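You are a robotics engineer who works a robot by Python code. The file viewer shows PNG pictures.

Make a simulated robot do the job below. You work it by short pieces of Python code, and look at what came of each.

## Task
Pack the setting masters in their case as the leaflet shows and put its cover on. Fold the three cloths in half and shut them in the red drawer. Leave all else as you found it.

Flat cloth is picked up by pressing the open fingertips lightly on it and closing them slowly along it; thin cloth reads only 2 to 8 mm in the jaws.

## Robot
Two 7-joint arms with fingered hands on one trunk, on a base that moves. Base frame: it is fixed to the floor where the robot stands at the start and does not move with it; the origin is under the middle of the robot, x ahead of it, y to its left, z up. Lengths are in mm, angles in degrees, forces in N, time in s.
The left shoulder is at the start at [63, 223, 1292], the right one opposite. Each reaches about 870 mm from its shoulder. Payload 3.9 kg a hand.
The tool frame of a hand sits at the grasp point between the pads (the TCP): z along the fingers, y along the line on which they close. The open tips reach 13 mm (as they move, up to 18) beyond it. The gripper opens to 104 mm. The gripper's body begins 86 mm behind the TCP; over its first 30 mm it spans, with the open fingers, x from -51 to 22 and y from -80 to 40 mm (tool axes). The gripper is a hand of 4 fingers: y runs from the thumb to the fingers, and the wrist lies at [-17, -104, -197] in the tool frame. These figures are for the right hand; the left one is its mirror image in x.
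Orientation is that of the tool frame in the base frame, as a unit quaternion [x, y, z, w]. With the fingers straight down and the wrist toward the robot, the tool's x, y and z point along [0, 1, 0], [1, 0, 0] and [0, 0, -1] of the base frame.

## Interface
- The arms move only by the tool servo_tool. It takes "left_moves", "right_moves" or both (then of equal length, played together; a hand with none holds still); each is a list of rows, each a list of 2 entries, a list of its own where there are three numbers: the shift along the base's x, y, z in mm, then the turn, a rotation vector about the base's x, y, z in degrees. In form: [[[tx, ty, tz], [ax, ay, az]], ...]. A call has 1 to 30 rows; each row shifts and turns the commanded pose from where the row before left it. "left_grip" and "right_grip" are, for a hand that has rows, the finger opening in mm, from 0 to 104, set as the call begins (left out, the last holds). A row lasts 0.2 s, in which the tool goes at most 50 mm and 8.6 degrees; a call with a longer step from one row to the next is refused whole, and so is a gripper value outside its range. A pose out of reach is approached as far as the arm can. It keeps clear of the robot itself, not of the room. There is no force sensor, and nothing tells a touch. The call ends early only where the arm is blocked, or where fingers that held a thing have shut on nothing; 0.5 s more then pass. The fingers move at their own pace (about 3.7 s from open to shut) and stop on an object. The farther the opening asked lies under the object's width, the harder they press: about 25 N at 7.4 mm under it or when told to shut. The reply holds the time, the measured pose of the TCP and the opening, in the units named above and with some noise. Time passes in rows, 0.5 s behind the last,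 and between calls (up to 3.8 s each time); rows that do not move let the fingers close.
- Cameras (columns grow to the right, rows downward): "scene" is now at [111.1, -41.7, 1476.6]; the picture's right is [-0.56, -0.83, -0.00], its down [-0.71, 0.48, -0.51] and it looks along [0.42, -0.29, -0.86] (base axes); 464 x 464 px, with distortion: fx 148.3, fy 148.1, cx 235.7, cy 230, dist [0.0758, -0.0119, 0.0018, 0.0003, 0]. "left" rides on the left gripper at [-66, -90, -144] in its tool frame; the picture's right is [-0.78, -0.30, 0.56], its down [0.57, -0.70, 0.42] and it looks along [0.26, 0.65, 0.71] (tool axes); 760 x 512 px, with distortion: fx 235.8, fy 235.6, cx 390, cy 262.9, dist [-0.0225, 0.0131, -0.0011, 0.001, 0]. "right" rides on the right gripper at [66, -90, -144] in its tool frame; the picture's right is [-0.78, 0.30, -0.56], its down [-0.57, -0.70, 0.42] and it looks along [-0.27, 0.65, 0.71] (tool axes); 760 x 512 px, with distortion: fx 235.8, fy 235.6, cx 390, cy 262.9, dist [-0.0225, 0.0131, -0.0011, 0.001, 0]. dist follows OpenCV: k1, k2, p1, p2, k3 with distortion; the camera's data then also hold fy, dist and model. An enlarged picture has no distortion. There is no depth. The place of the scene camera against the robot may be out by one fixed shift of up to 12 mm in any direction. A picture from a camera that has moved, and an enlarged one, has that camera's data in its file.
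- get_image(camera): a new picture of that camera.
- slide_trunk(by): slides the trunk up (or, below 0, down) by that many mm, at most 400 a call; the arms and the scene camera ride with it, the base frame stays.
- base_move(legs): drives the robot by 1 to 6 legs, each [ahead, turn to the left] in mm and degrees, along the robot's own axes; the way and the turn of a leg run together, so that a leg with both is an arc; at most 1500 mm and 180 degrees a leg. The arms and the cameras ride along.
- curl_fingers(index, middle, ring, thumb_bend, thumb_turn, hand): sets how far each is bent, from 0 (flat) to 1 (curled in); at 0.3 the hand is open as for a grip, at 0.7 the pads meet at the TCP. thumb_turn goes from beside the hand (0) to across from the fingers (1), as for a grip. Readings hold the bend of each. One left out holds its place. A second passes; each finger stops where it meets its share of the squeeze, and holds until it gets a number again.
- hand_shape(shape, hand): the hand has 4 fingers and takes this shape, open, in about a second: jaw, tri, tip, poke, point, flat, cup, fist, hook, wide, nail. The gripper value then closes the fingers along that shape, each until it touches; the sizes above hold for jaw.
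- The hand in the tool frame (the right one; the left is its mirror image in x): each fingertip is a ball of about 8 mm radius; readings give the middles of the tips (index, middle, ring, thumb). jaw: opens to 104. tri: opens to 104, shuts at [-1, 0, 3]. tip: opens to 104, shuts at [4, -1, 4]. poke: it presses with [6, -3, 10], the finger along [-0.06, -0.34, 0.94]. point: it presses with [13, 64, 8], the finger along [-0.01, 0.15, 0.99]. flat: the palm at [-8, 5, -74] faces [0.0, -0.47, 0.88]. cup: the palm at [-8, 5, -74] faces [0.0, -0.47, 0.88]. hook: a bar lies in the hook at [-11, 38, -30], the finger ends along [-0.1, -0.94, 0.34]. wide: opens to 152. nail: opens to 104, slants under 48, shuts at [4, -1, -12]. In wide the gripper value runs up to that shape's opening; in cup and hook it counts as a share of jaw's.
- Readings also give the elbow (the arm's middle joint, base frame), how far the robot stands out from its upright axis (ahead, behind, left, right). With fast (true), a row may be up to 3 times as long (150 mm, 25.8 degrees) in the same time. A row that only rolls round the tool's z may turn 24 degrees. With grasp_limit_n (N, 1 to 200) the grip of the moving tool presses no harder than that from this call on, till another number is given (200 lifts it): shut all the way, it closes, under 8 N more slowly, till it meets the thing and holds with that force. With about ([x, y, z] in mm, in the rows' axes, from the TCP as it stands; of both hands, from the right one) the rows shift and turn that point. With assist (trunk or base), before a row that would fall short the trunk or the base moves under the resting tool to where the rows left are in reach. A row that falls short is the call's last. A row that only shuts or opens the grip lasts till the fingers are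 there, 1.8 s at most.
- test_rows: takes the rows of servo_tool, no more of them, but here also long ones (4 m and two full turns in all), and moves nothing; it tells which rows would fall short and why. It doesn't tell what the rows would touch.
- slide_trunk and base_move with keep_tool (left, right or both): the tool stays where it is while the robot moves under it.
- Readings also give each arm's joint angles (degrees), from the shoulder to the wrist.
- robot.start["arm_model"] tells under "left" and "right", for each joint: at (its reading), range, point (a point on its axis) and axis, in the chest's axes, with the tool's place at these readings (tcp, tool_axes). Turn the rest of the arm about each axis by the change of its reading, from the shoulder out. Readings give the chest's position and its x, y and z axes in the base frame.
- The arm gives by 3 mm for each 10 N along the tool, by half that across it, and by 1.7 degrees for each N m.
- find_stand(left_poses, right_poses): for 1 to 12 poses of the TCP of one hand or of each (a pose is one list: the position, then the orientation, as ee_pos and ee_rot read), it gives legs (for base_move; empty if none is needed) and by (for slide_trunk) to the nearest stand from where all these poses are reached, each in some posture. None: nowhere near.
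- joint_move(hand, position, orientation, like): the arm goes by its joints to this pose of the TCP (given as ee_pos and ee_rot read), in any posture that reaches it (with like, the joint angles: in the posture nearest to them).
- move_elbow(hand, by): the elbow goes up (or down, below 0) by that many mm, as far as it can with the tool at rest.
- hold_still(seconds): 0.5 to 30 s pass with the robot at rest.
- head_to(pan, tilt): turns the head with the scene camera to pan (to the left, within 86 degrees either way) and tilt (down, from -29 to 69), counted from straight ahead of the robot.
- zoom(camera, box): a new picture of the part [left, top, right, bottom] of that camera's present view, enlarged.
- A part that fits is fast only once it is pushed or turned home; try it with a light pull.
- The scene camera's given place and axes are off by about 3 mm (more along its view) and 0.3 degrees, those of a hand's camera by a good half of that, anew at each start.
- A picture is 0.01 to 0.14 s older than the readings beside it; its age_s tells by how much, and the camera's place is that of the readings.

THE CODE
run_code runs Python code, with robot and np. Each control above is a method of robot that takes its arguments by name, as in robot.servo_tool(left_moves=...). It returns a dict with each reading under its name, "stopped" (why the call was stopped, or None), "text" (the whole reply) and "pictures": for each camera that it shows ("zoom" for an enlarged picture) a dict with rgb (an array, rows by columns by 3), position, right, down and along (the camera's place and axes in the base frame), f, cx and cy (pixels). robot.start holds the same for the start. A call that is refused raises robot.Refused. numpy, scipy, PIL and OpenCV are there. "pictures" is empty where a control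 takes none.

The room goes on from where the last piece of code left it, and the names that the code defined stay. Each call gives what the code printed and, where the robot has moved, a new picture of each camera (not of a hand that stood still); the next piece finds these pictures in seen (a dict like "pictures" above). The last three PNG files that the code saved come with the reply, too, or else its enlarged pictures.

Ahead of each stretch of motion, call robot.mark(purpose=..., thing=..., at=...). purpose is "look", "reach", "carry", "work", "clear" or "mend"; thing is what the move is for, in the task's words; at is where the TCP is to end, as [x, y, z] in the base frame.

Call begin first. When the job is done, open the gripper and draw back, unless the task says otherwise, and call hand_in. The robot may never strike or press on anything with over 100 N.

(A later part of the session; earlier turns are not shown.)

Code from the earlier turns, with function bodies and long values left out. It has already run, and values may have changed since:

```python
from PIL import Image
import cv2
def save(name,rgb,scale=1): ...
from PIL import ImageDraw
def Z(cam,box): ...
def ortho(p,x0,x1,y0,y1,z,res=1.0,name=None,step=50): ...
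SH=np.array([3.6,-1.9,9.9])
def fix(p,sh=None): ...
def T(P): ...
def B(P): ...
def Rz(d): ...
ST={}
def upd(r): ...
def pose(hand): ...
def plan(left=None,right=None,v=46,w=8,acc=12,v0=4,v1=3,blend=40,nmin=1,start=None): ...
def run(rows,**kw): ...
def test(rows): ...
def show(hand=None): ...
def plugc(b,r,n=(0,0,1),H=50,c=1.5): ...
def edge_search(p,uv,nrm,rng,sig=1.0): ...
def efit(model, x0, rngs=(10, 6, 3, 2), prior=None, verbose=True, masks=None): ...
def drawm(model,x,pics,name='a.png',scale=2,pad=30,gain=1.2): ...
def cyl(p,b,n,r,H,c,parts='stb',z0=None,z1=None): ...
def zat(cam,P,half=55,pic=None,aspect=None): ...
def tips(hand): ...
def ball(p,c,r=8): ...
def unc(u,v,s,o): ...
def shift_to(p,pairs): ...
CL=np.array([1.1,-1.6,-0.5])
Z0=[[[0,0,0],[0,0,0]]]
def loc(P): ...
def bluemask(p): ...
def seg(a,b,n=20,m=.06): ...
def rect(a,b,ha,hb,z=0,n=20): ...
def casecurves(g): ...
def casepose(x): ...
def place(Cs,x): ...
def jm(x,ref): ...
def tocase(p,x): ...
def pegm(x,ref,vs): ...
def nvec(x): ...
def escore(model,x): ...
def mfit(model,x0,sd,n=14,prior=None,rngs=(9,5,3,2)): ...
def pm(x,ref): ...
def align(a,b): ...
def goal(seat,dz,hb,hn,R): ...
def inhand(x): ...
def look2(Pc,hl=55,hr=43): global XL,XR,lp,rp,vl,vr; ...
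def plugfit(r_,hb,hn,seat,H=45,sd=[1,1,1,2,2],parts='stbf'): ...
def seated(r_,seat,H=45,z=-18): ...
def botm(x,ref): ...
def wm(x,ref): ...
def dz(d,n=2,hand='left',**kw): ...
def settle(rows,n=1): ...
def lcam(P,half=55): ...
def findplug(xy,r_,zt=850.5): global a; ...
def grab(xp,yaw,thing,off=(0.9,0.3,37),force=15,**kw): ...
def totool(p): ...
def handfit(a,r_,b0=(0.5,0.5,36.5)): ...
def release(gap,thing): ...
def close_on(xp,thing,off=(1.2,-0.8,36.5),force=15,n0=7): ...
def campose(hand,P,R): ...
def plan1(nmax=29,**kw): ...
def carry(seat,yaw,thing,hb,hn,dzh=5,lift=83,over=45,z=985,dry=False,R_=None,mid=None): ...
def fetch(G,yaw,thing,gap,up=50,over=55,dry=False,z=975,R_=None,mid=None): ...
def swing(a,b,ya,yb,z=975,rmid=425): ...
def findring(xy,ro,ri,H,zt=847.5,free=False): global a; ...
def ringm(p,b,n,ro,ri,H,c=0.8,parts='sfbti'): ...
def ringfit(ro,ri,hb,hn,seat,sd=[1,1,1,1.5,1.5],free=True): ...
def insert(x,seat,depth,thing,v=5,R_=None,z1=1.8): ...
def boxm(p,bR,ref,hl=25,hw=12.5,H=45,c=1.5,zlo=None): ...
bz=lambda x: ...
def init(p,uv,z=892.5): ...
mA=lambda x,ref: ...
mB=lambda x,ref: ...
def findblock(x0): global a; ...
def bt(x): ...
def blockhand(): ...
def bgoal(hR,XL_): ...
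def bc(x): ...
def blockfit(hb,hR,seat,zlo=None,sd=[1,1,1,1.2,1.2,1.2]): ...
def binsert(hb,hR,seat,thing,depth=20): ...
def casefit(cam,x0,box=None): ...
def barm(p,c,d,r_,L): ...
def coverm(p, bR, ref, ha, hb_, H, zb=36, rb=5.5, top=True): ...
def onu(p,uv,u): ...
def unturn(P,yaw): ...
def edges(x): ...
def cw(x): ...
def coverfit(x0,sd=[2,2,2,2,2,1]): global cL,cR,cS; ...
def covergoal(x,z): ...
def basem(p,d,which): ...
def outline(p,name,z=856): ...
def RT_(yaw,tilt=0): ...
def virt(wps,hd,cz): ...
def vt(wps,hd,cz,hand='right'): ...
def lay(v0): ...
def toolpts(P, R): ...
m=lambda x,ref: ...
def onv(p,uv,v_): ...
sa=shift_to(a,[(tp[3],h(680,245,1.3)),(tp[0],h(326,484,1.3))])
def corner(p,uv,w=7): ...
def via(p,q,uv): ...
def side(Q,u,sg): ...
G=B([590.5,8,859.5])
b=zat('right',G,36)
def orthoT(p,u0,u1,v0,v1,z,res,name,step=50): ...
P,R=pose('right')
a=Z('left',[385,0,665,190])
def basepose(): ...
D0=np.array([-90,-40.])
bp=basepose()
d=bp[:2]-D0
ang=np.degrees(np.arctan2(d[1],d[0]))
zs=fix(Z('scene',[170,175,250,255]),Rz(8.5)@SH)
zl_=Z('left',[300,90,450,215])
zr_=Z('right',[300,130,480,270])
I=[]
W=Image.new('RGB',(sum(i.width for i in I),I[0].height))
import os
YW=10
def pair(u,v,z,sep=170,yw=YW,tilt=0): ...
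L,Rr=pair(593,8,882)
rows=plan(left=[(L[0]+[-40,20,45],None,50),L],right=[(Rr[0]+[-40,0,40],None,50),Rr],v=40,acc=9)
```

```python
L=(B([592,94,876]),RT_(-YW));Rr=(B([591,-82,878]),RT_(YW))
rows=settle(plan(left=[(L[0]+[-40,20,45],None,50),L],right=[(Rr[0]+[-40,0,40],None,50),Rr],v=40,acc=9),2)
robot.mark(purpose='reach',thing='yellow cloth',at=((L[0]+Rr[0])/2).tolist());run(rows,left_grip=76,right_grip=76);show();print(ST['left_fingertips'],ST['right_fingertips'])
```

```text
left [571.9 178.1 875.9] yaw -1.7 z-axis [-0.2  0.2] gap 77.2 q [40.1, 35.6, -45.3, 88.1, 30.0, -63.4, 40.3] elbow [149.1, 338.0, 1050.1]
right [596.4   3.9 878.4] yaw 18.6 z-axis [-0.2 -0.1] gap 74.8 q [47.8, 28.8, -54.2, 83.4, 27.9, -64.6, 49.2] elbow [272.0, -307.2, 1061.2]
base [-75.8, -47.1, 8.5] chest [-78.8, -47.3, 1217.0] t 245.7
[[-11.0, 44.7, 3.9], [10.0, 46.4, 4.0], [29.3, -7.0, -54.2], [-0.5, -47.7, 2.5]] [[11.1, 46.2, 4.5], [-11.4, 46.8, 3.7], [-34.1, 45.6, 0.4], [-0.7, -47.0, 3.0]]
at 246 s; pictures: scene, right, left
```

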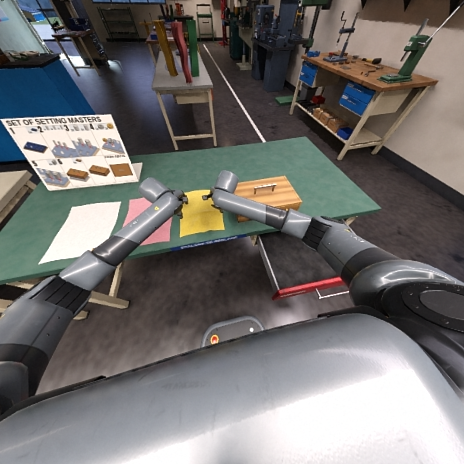

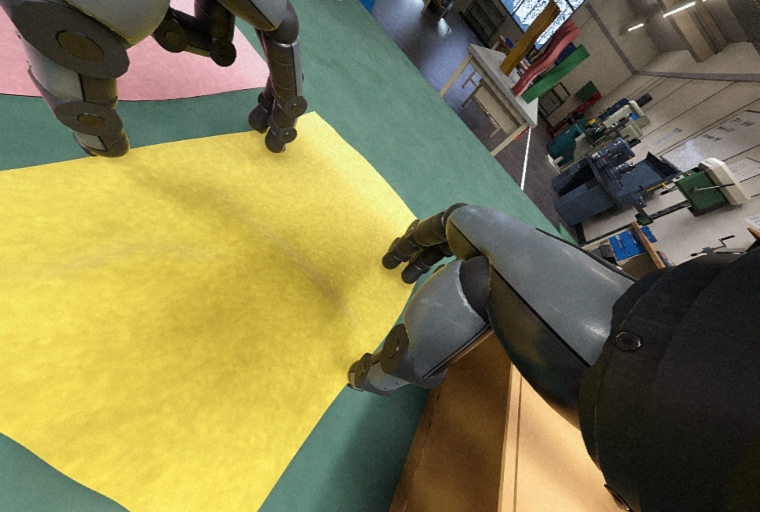

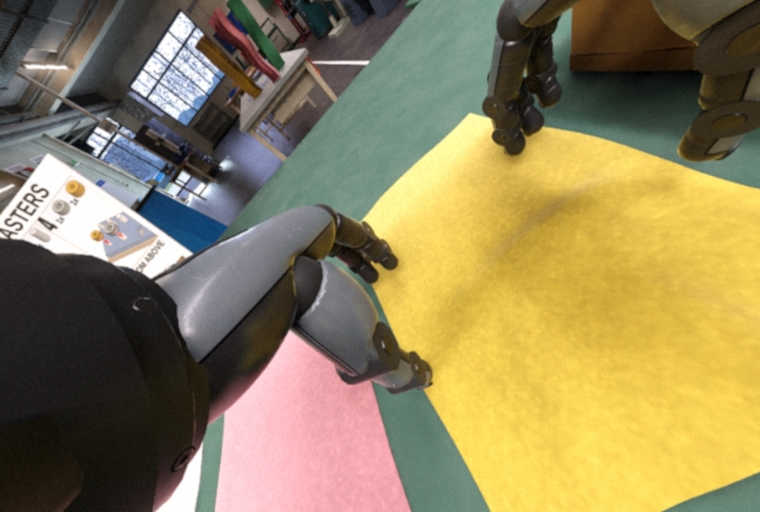

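```python
def cmask(im,name):
    im=im.astype(float);R_,G_,B_=im[...,0],im[...,1],im[...,2]
    return {'yellow':(R_>90)&(R_>.98*G_)&(G_>.72*R_)&(B_<.78*G_),'pink':(R_>110)&(G_<.87*R_)&(B_>.55*R_),'white':(R_>120)&(G_>.85*R_)&(G_<1.05*R_)&(B_>.78*R_)}[name]
def clothpts(p,name,z,v0,res=1.):
    im=orthoT(p,400,800,v0-170,v0+170,z,res,None);mk=cv2.morphologyEx(cmask(im,name).astype('uint8'),cv2.MORPH_OPEN,np.ones((5,5)))
    n,l,s,c=cv2.connectedComponentsWithStats(mk);k=1+s[1:,4].argmax();i,j=np.nonzero(l==k);return np.stack([800-i*res,v0+170-j*res],1)
def width(Q,u): s=Q[abs(Q[:,0]-u)<2,1];return (float(s.max()),float(s.min())) if len(s) else None
def handviews(name,v0,zl,zr,us=(520,535,600,660)):
    gl=fix(robot.get_image(camera='left')['pictures']['left'],pose('left')[1]@CL);gr=robot.get_image(camera='right')['pictures']['right'];I=[]
    for hand,p,z in(('left',gl,zl),('right',gr,zr)):
        orthoT(p,400,800,v0-170,v0+170,z,0.6,'c.png');im=Image.open('c.png').copy();D=ImageDraw.Draw(im)
        for t in T(tips(hand))[[0,1,3]]: x,y=(v0+170-t[1])/.6,(800-t[0])/.6;D.ellipse([x-6,y-6,x+6,y+6],outline=(255,0,0),width=2)
        I.append(im);Q=clothpts(p,name,z,v0);print(hand,z,{u:width(Q,u) for u in us})
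    W=Image.new('RGB',(2*I[0].width,I[0].height));[W.paste(i,(k*I[0].width,0)) for k,i in enumerate(I)];W.save('c.png');return gl,gr
Q=clothpts(zs,'yellow',855.5,8);print('scene',{u:width(Q,u) for u in(520,535,600,660)})
gl,gr=handviews('yellow',8,851,852)
```

```text
scene {520: (112.0, -90.0), 535: (112.0, -92.0), 600: (111.0, -101.0), 660: (107.0, -99.0)}
left 851 {520: (113.0, -90.0), 535: (114.0, -92.0), 600: (114.0, -101.0), 660: (96.0, -72.0)}
right 852 {520: (113.0, -90.0), 535: (114.0, -92.0), 600: (112.0, -103.0), 660: (103.0, -83.0)}
at 246 s; pictures: c.png
```

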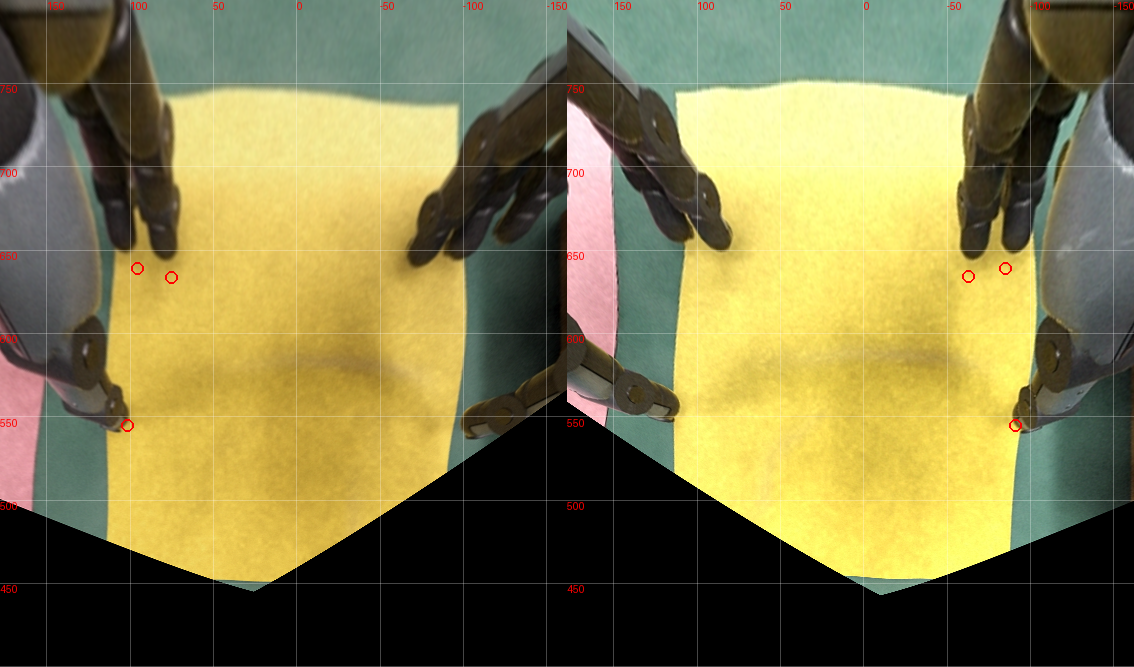

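```python
L=(B([593.5,92,858]),RT_(-YW));Rr=(B([595,-73,859]),RT_(YW))
robot.mark(purpose='reach',thing='yellow cloth',at=((L[0]+Rr[0])/2).tolist())
run(settle(plan(left=[(L[0]+[0,0,10],L[1],5),L],right=[(Rr[0]+[0,0,10],Rr[1],5),Rr],v=6,acc=2,v0=2,v1=1.5),2));show()
print(T(pose('left')[0]),T(pose('right')[0]),ST['left_fingertips'],ST['right_fingertips'])
def crossviews(half=70):
    a=zat('right',pose('left')[0],half);b=zat('left',pose('right')[0],half)
    for p,n in((a,'a.png'),(b,'b.png')): Image.fromarray(np.clip(255*(p['rgb']/255.)**.8,0,255).astype('uint8')).save(n)
crossviews(80)
```

```text
left [573.9 177.2 861.9] yaw -1.8 z-axis [ 0.6 -0.1] gap 77.0 q [39.3, 34.6, -45.8, 86.0, 28.6, -60.8, 40.4] elbow [146.8, 334.0, 1045.1]
right [599.3  13.9 863.7] yaw 17.8 z-axis [0.7 0.4] gap 74.0 q [48.5, 27.0, -56.5, 79.8, 26.4, -61.8, 51.5] elbow [273.2, -297.9, 1060.0]
base [-75.8, -47.1, 8.5] chest [-80.3, -47.6, 1216.6] t 247.4
[593.5  92.5 861.9] [595.  -72.8 863.7] [[-11.0, 44.7, 3.9], [10.0, 46.4, 4.0], [29.3, -7.0, -54.2], [-0.5, -47.7, 2.5]] [[11.1, 46.2, 4.5], [-11.4, 46.8, 3.7], [-34.1, 45.6, 0.4], [-0.7, -47.0, 3.0]]
at 247 s; pictures: scene, right, left, a.png, b.png
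```

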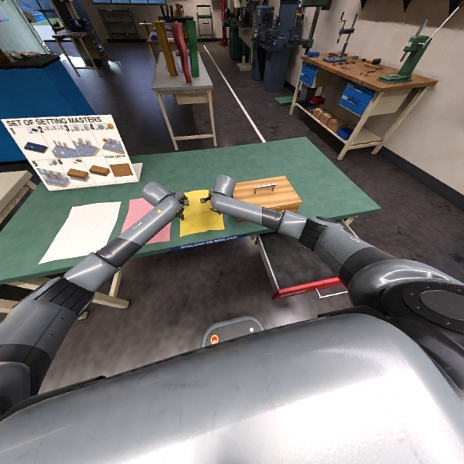

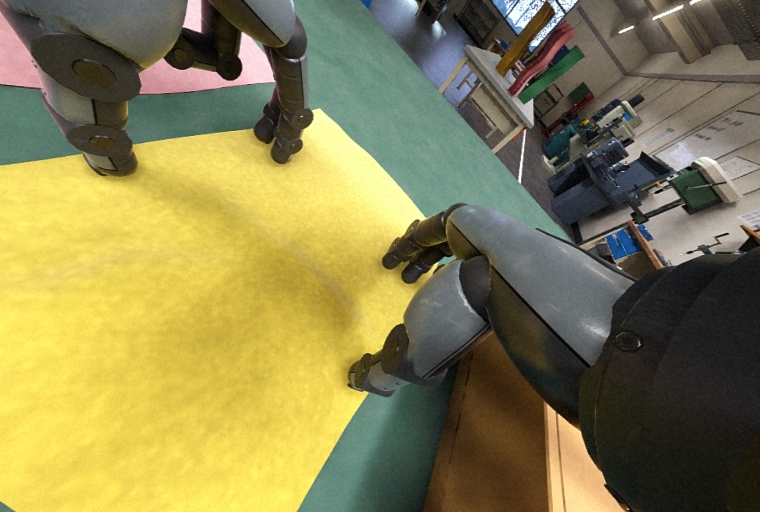

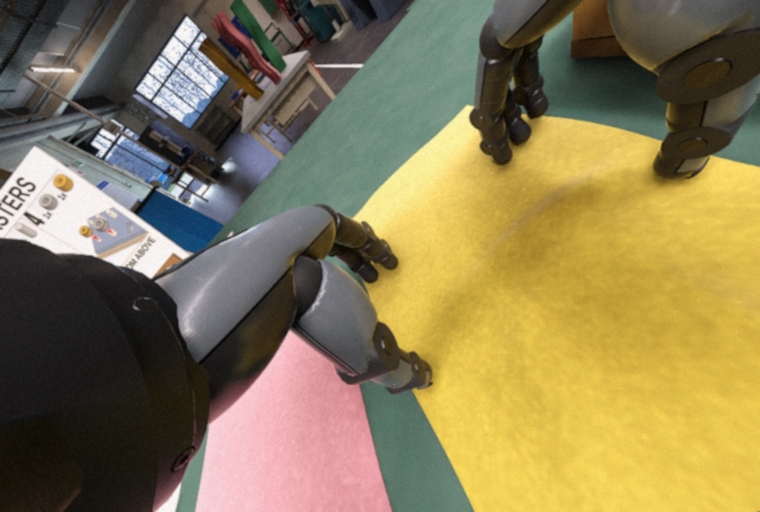

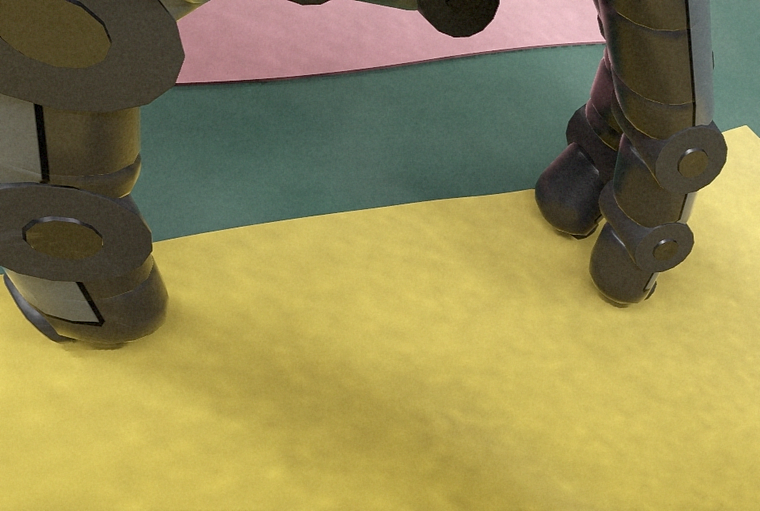

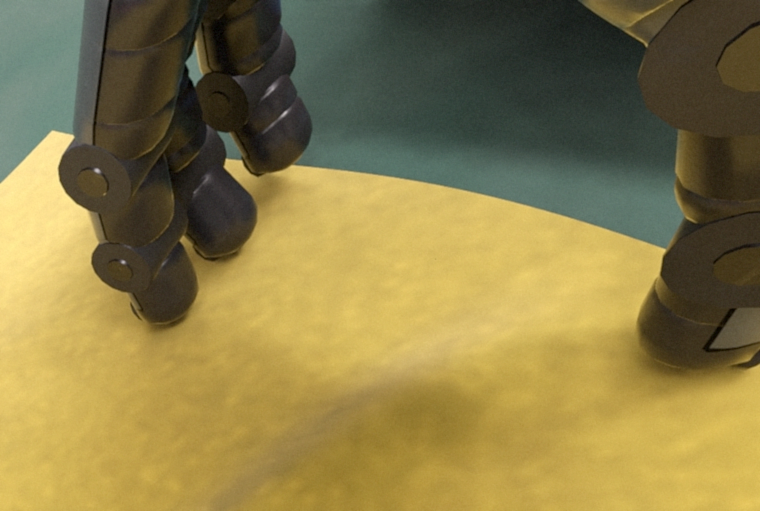

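```python
show()
print(ST.keys())
```

```text
left [573.9 177.2 861.9] yaw -1.8 z-axis [ 0.6 -0.1] gap 77.0 q [39.3, 34.6, -45.8, 86.0, 28.6, -60.8, 40.4] elbow [146.8, 334.0, 1045.1]
right [599.3  13.9 863.7] yaw 17.8 z-axis [0.7 0.4] gap 74.0 q [48.5, 27.0, -56.5, 79.8, 26.4, -61.8, 51.5] elbow [273.2, -297.9, 1060.0]
base [-75.8, -47.1, 8.5] chest [-80.3, -47.6, 1216.6] t 247.4
dict_keys(['stopped', 'time', 'left_ee_pos', 'left_ee_rot', 'left_finger_gap', 'left_shape', 'left_bend', 'left_fingertips', 'left_joint angles', 'left_elbow', 'right_ee_pos', 'right_ee_rot', 'right_finger_gap', 'right_shape', 'right_bend', 'right_fingertips', 'right_joint angles', 'right_elbow', 'trunk travel left (down, up)', 'robot x, y, heading', 'stands out', 'chest position', 'chest axes', 'head pan, tilt', 'arm_model', "left joints allow a turn about the tool's z of", "right joints allow a turn about the tool's z of", 'taken'])
at 247 s; pictures: none, as the robot has not moved
```

```python
crossviews(70)
print(T(tips('left')).round(1)); print(T(tips('right')).round(1))
p=robot.get_image(camera='scene')['pictures']['scene']; save('c.png',p['rgb'],2)
```

```text
[[635.6  73.8 858.5]
 [640.9  94.2 858.3]
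 [591.2 122.7 916. ]
 [546.4 100.3 858.9]]
[[638.8 -54.2 859.8]
 [643.1 -76.2 860.6]
 [645.6 -98.8 863.8]
 [548.8 -81.2 860.1]]
at 247 s; pictures: a.png, b.png, c.png
```

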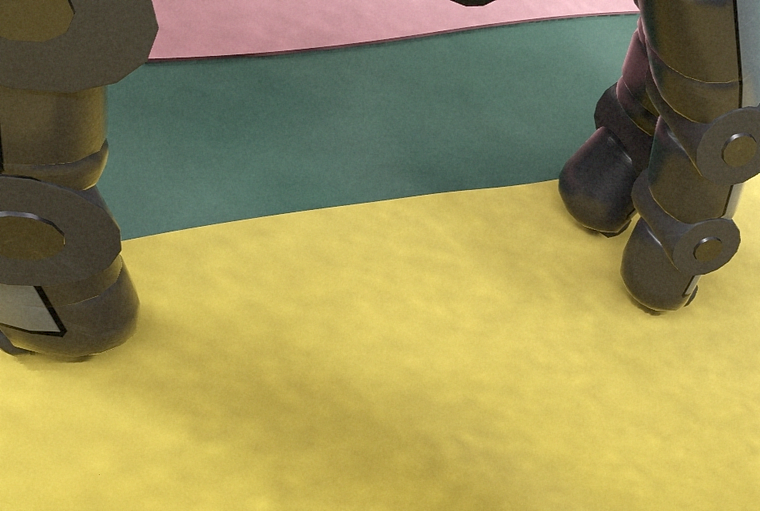

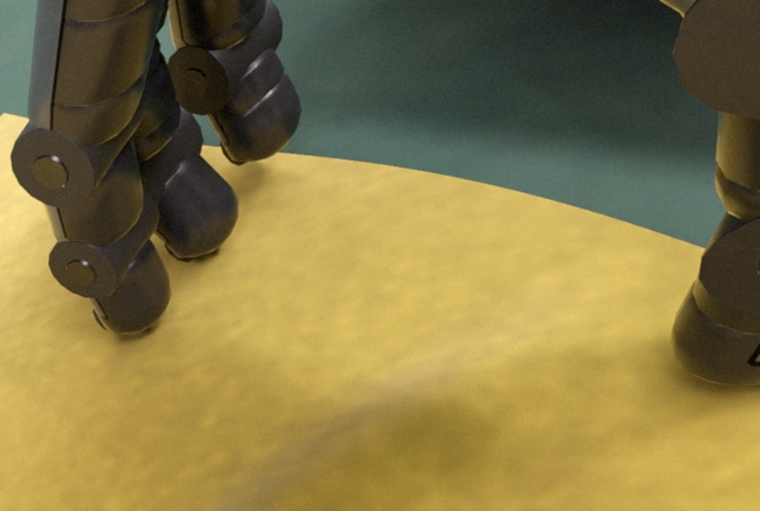

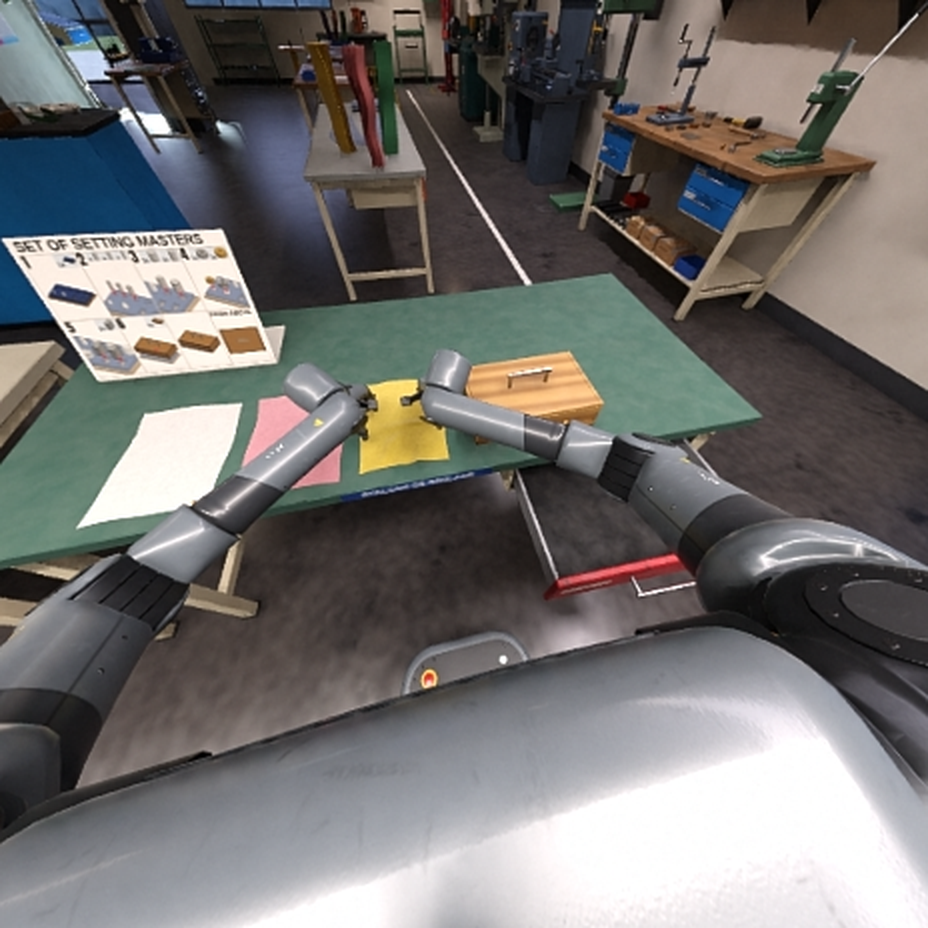

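```python
robot.mark(purpose='reach',thing='yellow cloth',at=pose('right')[0].tolist())
rows=[[[0,0,0],[0,0,0]]]*3+[[[0,0,-0.15],[0,0,0]]]*10+Z0*3
r=upd(robot.servo_tool(left_moves=rows,right_moves=rows,left_grip=0,right_grip=0,grasp_limit_n=22))
show();print(T(tips('left')).round(1)); print(T(tips('right')).round(1))
crossviews(70)
```

```text
left [573.2 176.2 861. ] yaw -1.7 z-axis [ 0.1 -0.1] gap 3.8 q [39.5, 34.4, -45.9, 85.8, 29.0, -61.1, 40.3] elbow [148.1, 333.1, 1044.8]
right [599.1  14.2 863.9] yaw 18.0 z-axis [0.5 0.3] gap 1.1 q [48.6, 27.0, -56.4, 79.7, 26.7, -61.7, 51.3] elbow [273.0, -296.9, 1060.1]
base [-75.8, -47.1, 8.5] chest [-80.7, -47.6, 1216.5] t 254.6
[[591.   84.4 857.6]
 [598.6 102.2 860.1]
 [592.9 122.6 925.8]
 [580.   93.7 860.5]]
[[ 598.9  -64.9  858.6]
 [ 606.9  -81.9  862.1]
 [ 602.  -101.3  863.5]
 [ 587.   -74.6  861.5]]
at 255 s; pictures: scene, right, left, a.png, b.png
```

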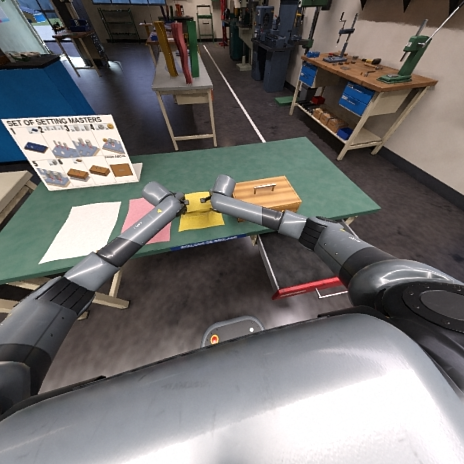

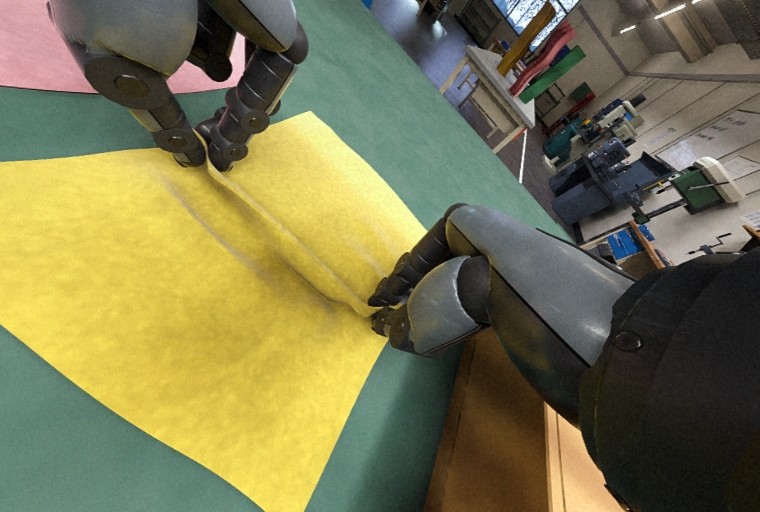

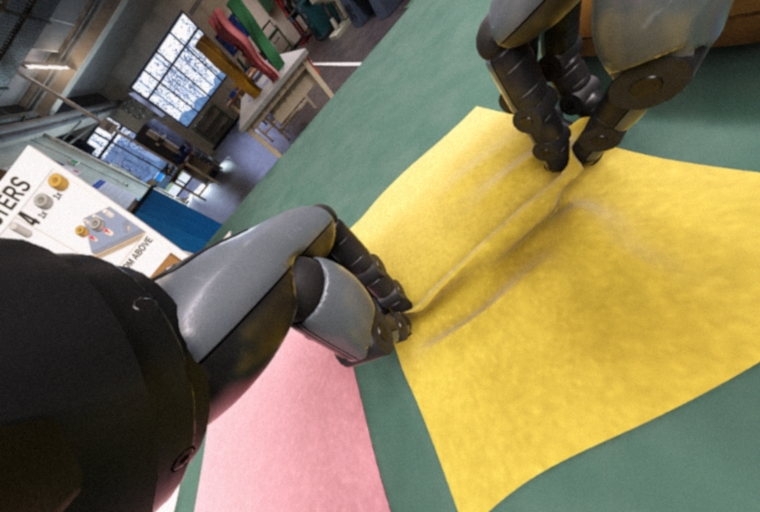

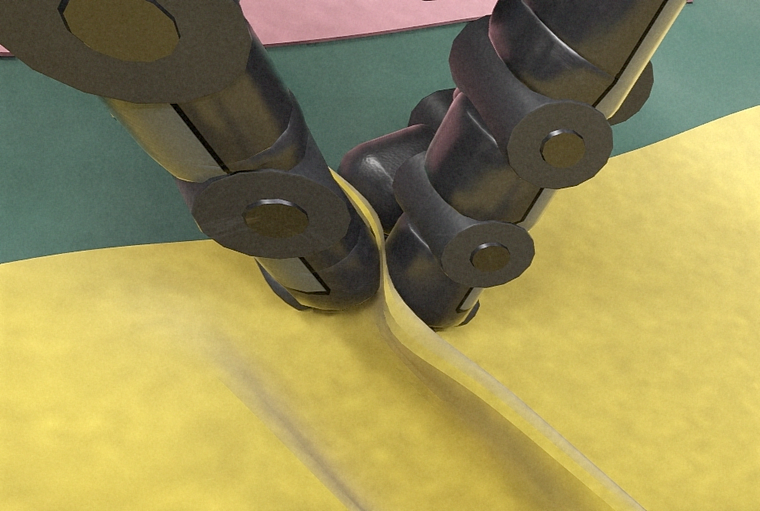

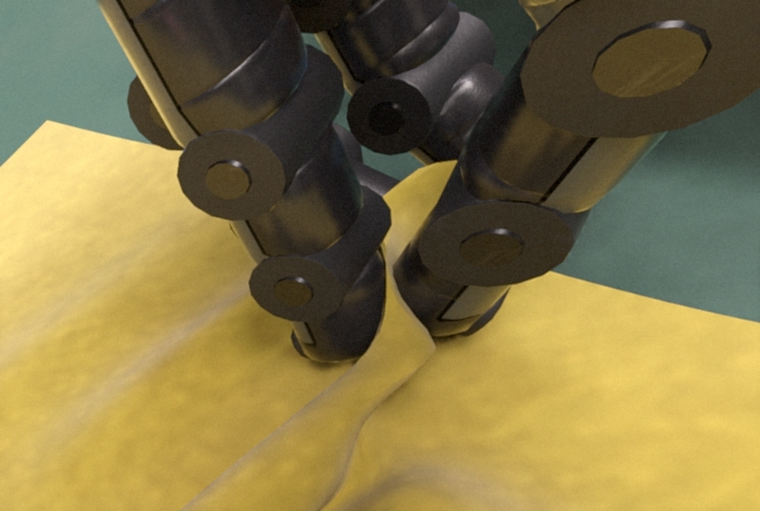

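```python
gl,gr=handviews('yellow',8,851,851)
ps=robot.get_image(camera='scene')['pictures']['scene']
zs=zat('scene',B([595,8,855]),45)
zs=fix(zs,Rz(ST['robot x, y, heading'][2])@SH)
orthoT(zs,400,800,-162,178,856,0.6,'a.png')
for nm,p,z in (('L',gl,851),('R',gr,851),('S',zs,856)):
    Q=clothpts(p,'yellow',z,8)
    print(nm,{v:(Q[abs(Q[:,1]-v)<2][:,0].min(),Q[abs(Q[:,1]-v)<2][:,0].max()) for v in(-85,-60,-30,0,30,60,85) if (abs(Q[:,1]-v)<2).any()})
```

```text
left 851 {520: (115.0, -88.0), 535: (114.0, -87.0), 600: (80.0, -58.0), 660: (82.0, -88.0)}
right 851 {520: (113.0, -89.0), 535: (115.0, -89.0), 600: (81.0, -58.0), 660: (106.0, -60.0)}
L {-85: (np.float64(518.0), np.float64(718.0)), -60: (np.float64(502.0), np.float64(719.0)), -30: (np.float64(483.0), np.float64(724.0)), 0: (np.float64(474.0), np.float64(729.0)), 30: (np.float64(476.0), np.float64(729.0)), 60: (np.float64(479.0), np.float64(727.0)), 85: (np.float64(480.0), np.float64(726.0))}
R {-85: (np.float64(481.0), np.float64(584.0)), -60: (np.float64(479.0), np.float64(725.0)), -30: (np.float64(479.0), np.float64(730.0)), 0: (np.float64(478.0), np.float64(732.0)), 30: (np.float64(480.0), np.float64(734.0)), 60: (np.float64(487.0), np.float64(731.0)), 85: (np.float64(502.0), np.float64(730.0))}
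S {-85: (np.float64(475.0), np.float64(548.0)), -60: (np.float64(476.0), np.float64(703.0)), -30: (np.float64(476.0), np.float64(726.0)), 0: (np.float64(475.0), np.float64(729.0)), 30: (np.float64(476.0), np.float64(730.0)), 60: (np.float64(479.0), np.float64(727.0)), 85: (np.float64(481.0), np.float64(726.0))}
at 255 s; pictures: c.png, a.png
```

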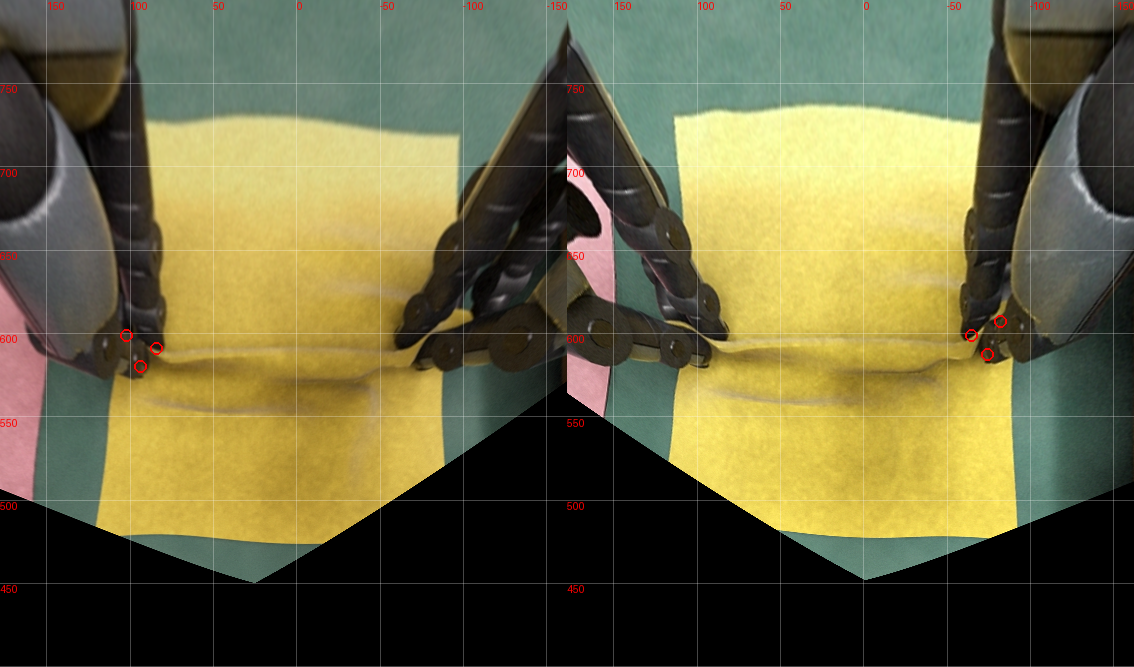

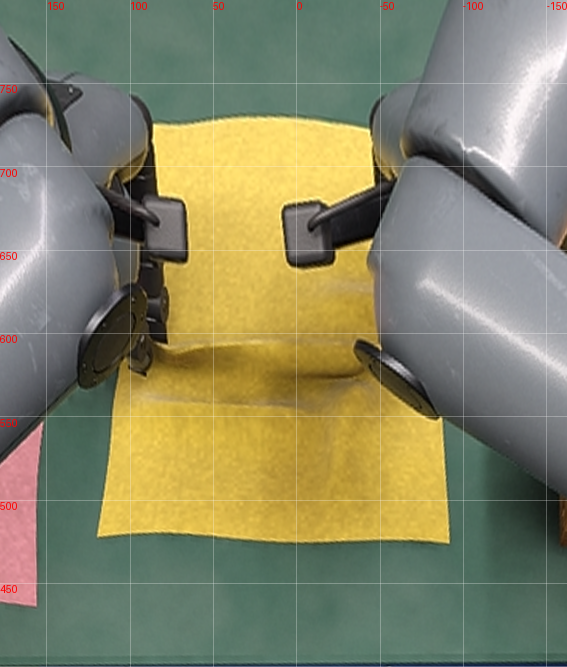

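```python
robot.mark(purpose='mend',thing='yellow cloth',at=pose('left')[0].tolist())
rows=Z0*2+[[[0,0,0.2],[0,0,0]]]*7+Z0*2
r=upd(robot.servo_tool(left_moves=rows,left_grip=52))
show();print(T(tips('left')).round(1))
crossviews(70)
gl,gr=handviews('yellow',8,851,851)
def edges(p,name,z,v0,vs):
    Q=clothpts(p,name,z,v0);return {v:(int(Q[abs(Q[:,1]-v)<2][:,0].min()),int(Q[abs(Q[:,1]-v)<2][:,0].max())) for v in vs if (abs(Q[:,1]-v)<2).any()}
def sceneo(v0,name='b.png',half=45):
    zs=zat('scene',B([595,v0,855]),half);zs=fix(zs,Rz(ST['robot x, y, heading'][2])@SH);orthoT(zs,400,800,v0-170,v0+170,856,0.6,name);return zs
zs=sceneo(8)
for nm,p,z in (('L',gl,851),('R',gr,851),('S',zs,856)): print(nm,edges(p,'yellow',z,8,(-85,-60,-30,0,30,60,85,100)))
```

```text
left [574.6 176.3 862.1] yaw -1.6 z-axis [ 0.4 -0.2] gap 26.7 q [39.5, 34.5, -45.8, 85.8, 28.8, -60.9, 40.4] elbow [148.1, 333.1, 1044.8]
right [599.4  14.4 863.8] yaw 18.1 z-axis [0.4 0.3] gap 1.1 q [48.6, 27.0, -56.4, 79.7, 26.7, -61.7, 51.3] elbow [273.0, -296.9, 1060.1]
base [-75.8, -47.1, 8.5] chest [-80.2, -47.6, 1216.5] t 258.2
[[614.3  79.  858.3]
 [617.1  98.7 859.2]
 [592.1 122.3 918.3]
 [574.1  94.9 858.1]]
left 851 {520: (116.0, -87.0), 535: (117.0, -87.0), 600: (106.0, -58.0), 660: (75.0, -88.0)}
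right 851 {520: (113.0, -89.0), 535: (119.0, -88.0), 600: (119.0, -58.0), 660: (89.0, -60.0)}
L {-85: (519, 717), -60: (503, 720), -30: (484, 726), 0: (475, 730), 30: (476, 730), 60: (480, 728), 85: (481, 727), 100: (481, 614)}
R {-85: (482, 585), -60: (479, 726), -30: (479, 732), 0: (479, 736), 30: (481, 737), 60: (487, 732), 85: (502, 731), 100: (512, 728)}
S {-85: (474, 548), -60: (476, 704), -30: (476, 727), 0: (475, 731), 30: (477, 731), 60: (480, 728), 85: (482, 726), 100: (481, 571)}
at 258 s; pictures: scene, left, a.png, c.png, b.png
```

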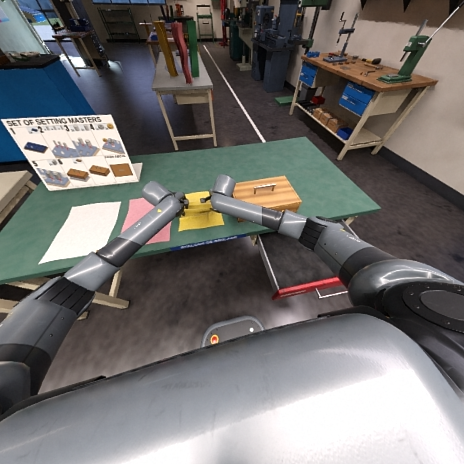

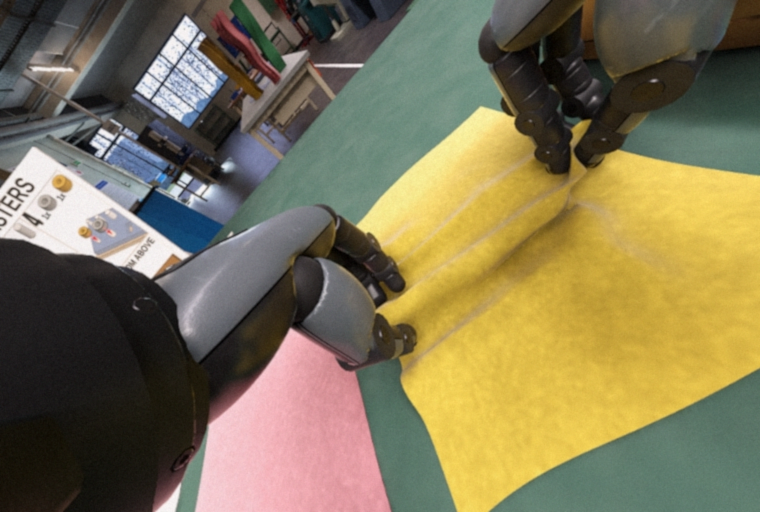

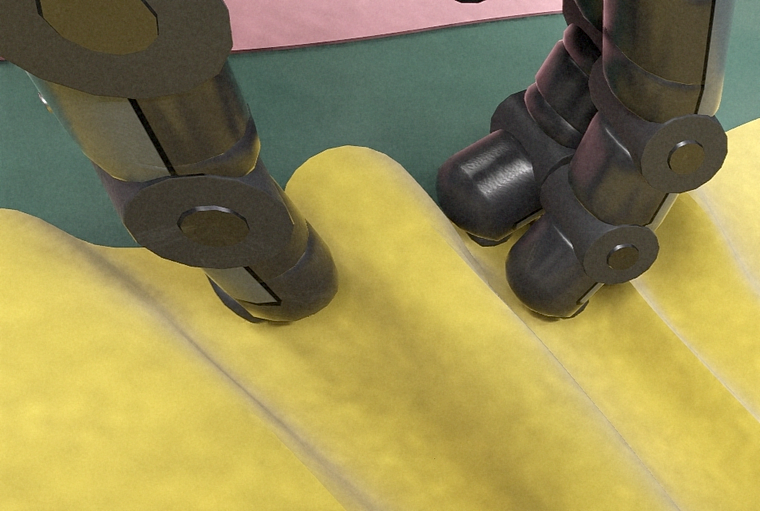

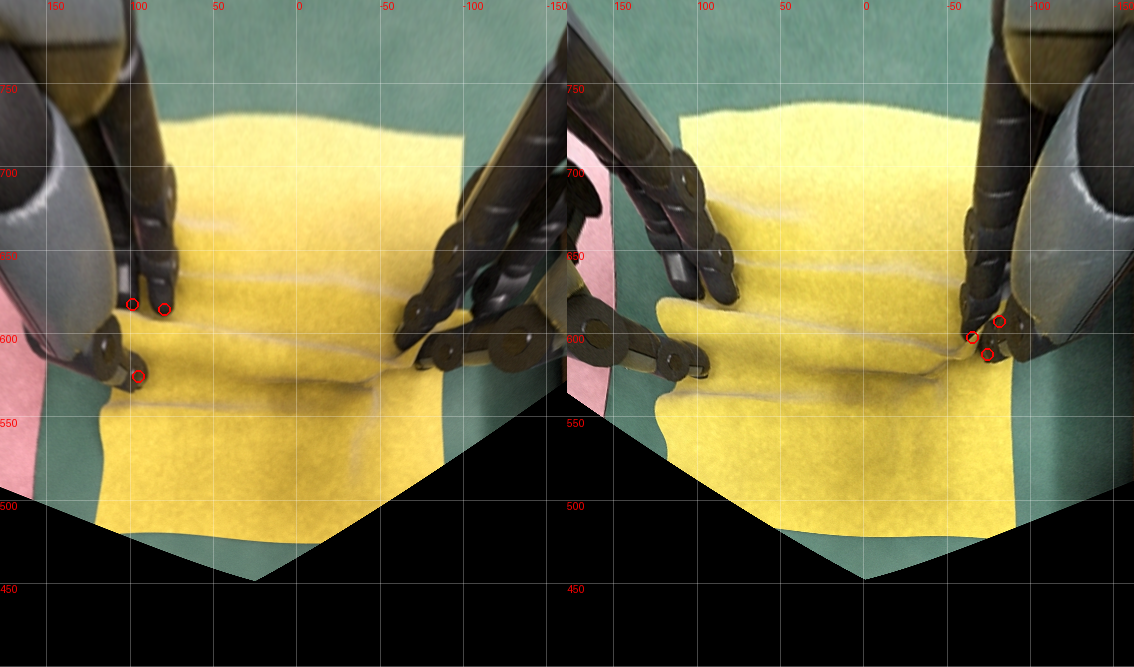

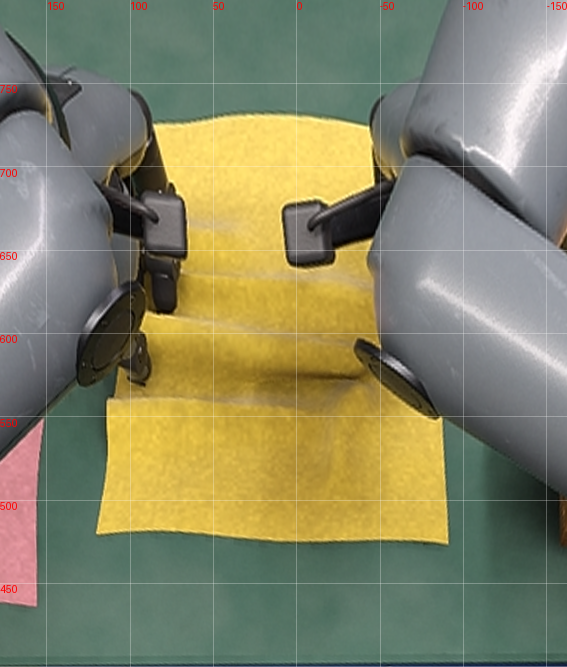

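```python
z1=zat('right',B([600,112,855]),110,pic=gr)
save('a.png',z1['rgb'],1.6)
# ortho on the plane v=vv as seen by the right camera
def orthoV(p,u0,u1,z0,z1_,vv,res,name):
    U,Zz=np.meshgrid(np.arange(u0,u1,res),np.arange(z1_,z0,-res))
    P=np.stack([U,np.full_like(U,vv),Zz],-1).reshape(-1,3);Pb=np.array([B(x) for x in P[:3]]);M=Rz(8.3);Pb=P@M.T
    d=Pb-np.array(p['position']);x=d@np.array(p['right']);y=d@np.array(p['down']);w=d@np.array(p['along'])
    mx=(p['cx']+p['f']*x/w).reshape(U.shape).astype('float32');my=(p['cy']+p['f']*y/w).reshape(U.shape).astype('float32')
    im=Image.fromarray(cv2.remap(p['rgb'],mx,my,cv2.INTER_LINEAR));D=ImageDraw.Draw(im)
    for u in range(int(np.ceil(u0/20)*20),u1,20): D.line([((u-u0)/res,0),((u-u0)/res,im.height)],fill=(255,255,255),width=1);D.text(((u-u0)/res+2,2),str(u),fill=(255,0,0))
    for z in range(int(np.ceil(z0/10)*10),z1_,10): D.line([(0,(z1_-z)/res),(im.width,(z1_-z)/res)],fill=(255,255,255),width=1);D.text((2,(z1_-z)/res),str(z),fill=(255,0,0))
    im.save(name)
orthoV(z1,460,760,820,900,113,0.2,'b.png')
print(B([1,0,0]),Rz(8.3)@[1,0,0])
```

```text
[1.  0.1 0. ] [1.  0.1 0. ]
at 258 s; pictures: a.png, b.png
```

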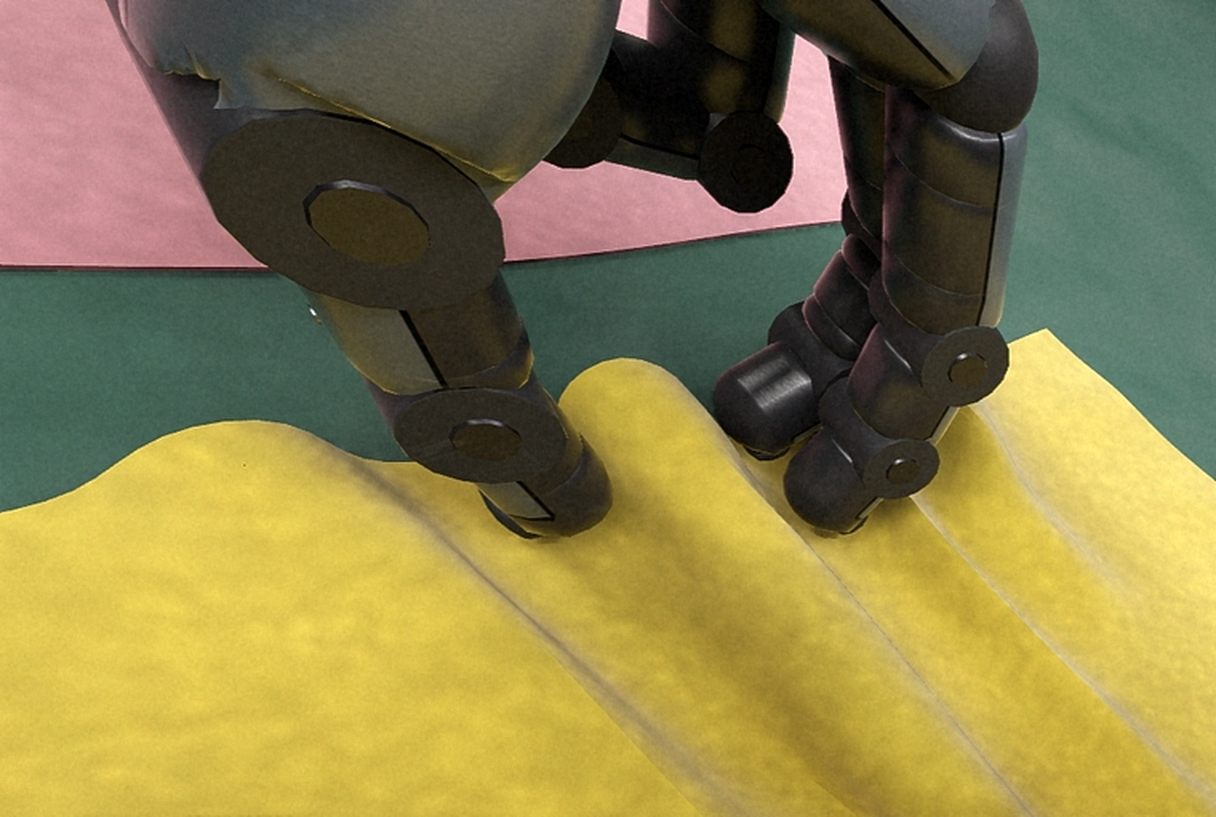

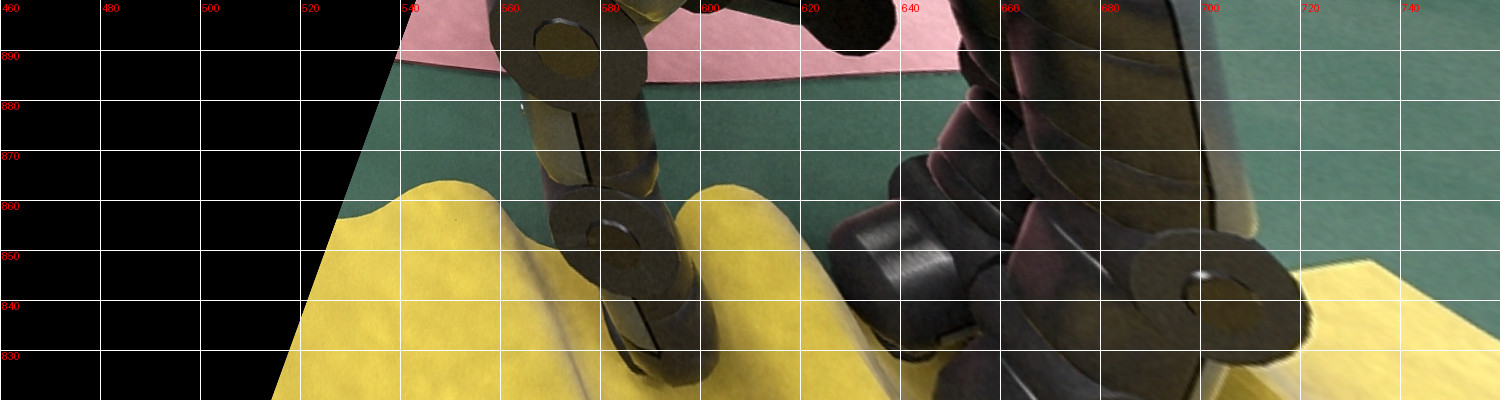

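```python
P,R=pose('left');Pt=T(P)
robot.mark(purpose='mend',thing='yellow cloth',at=B([Pt[0]-28,Pt[1]-4,872]).tolist())
d=B([-52,-10,0])
w=np.array([.5,1,1.4,1.6,1.6,1.4,1,.5]);w/=w.sum()
rows=[[(d*k+np.array([0,0,0.3 if i<3 else 0])).tolist(),[0,0,0]] for i,k in enumerate(w)]+Z0
rows+=[[[0,0,6],[0,0,0]],[B([3,1,6]).tolist(),[0,0,0]],[B([8,2,2]).tolist(),[0,0,0]],[B([6,2,0]).tolist(),[0,0,0]]]+Z0*2
r=upd(robot.servo_tool(left_moves=rows))
show();print(T(tips('left')).round(1))
gl,gr=handviews('yellow',8,851,851)
z1=zat('right',B([580,112,855]),130,pic=gr);save('a.png',z1['rgb'],1.3)
zs=sceneo(8)
for nm,p,z in (('L',gl,851),('R',gr,851),('S',zs,856)): print(nm,edges(p,'yellow',z,8,(-85,-60,-30,0,30,60,85,100)))
```

```text
left [540.2 167.1 873.3] yaw -1.6 z-axis [ 0.1 -0.1] gap 51.0 q [35.1, 37.0, -44.5, 95.8, 26.5, -65.8, 43.1] elbow [126.9, 346.0, 1037.0]
right [599.6  14.3 864. ] yaw 18.1 z-axis [0.4 0.3] gap 1.1 q [48.6, 27.0, -56.4, 79.8, 26.7, -61.8, 51.3] elbow [274.0, -296.9, 1059.8]
base [-75.8, -47.1, 8.5] chest [-79.9, -47.4, 1216.5] t 262.1
[[589.   72.  869.6]
 [594.4  92.6 869.4]
 [556.1 118.  926.4]
 [525.   93.8 869.7]]
left 851 {520: (111.0, -88.0), 535: (93.0, -88.0), 600: (100.0, -58.0), 660: (74.0, -79.0)}
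right 851 {520: (113.0, -89.0), 535: (101.0, -88.0), 600: (100.0, -58.0), 660: (101.0, -64.0)}
L {-85: (477, 715), -60: (476, 712), -30: (475, 712), 0: (474, 712), 30: (476, 709), 60: (480, 703), 85: (481, 619), 100: (481, 601)}
R {-85: (482, 585), -60: (479, 717), -30: (479, 717), 0: (478, 717), 30: (481, 714), 60: (487, 708), 85: (502, 701), 100: (512, 698)}
S {-85: (474, 549), -60: (476, 564), -30: (476, 713), 0: (475, 713), 30: (477, 709), 60: (480, 703), 85: (482, 614), 100: (481, 538)}
at 262 s; pictures: scene, left, c.png, a.png, b.png
```

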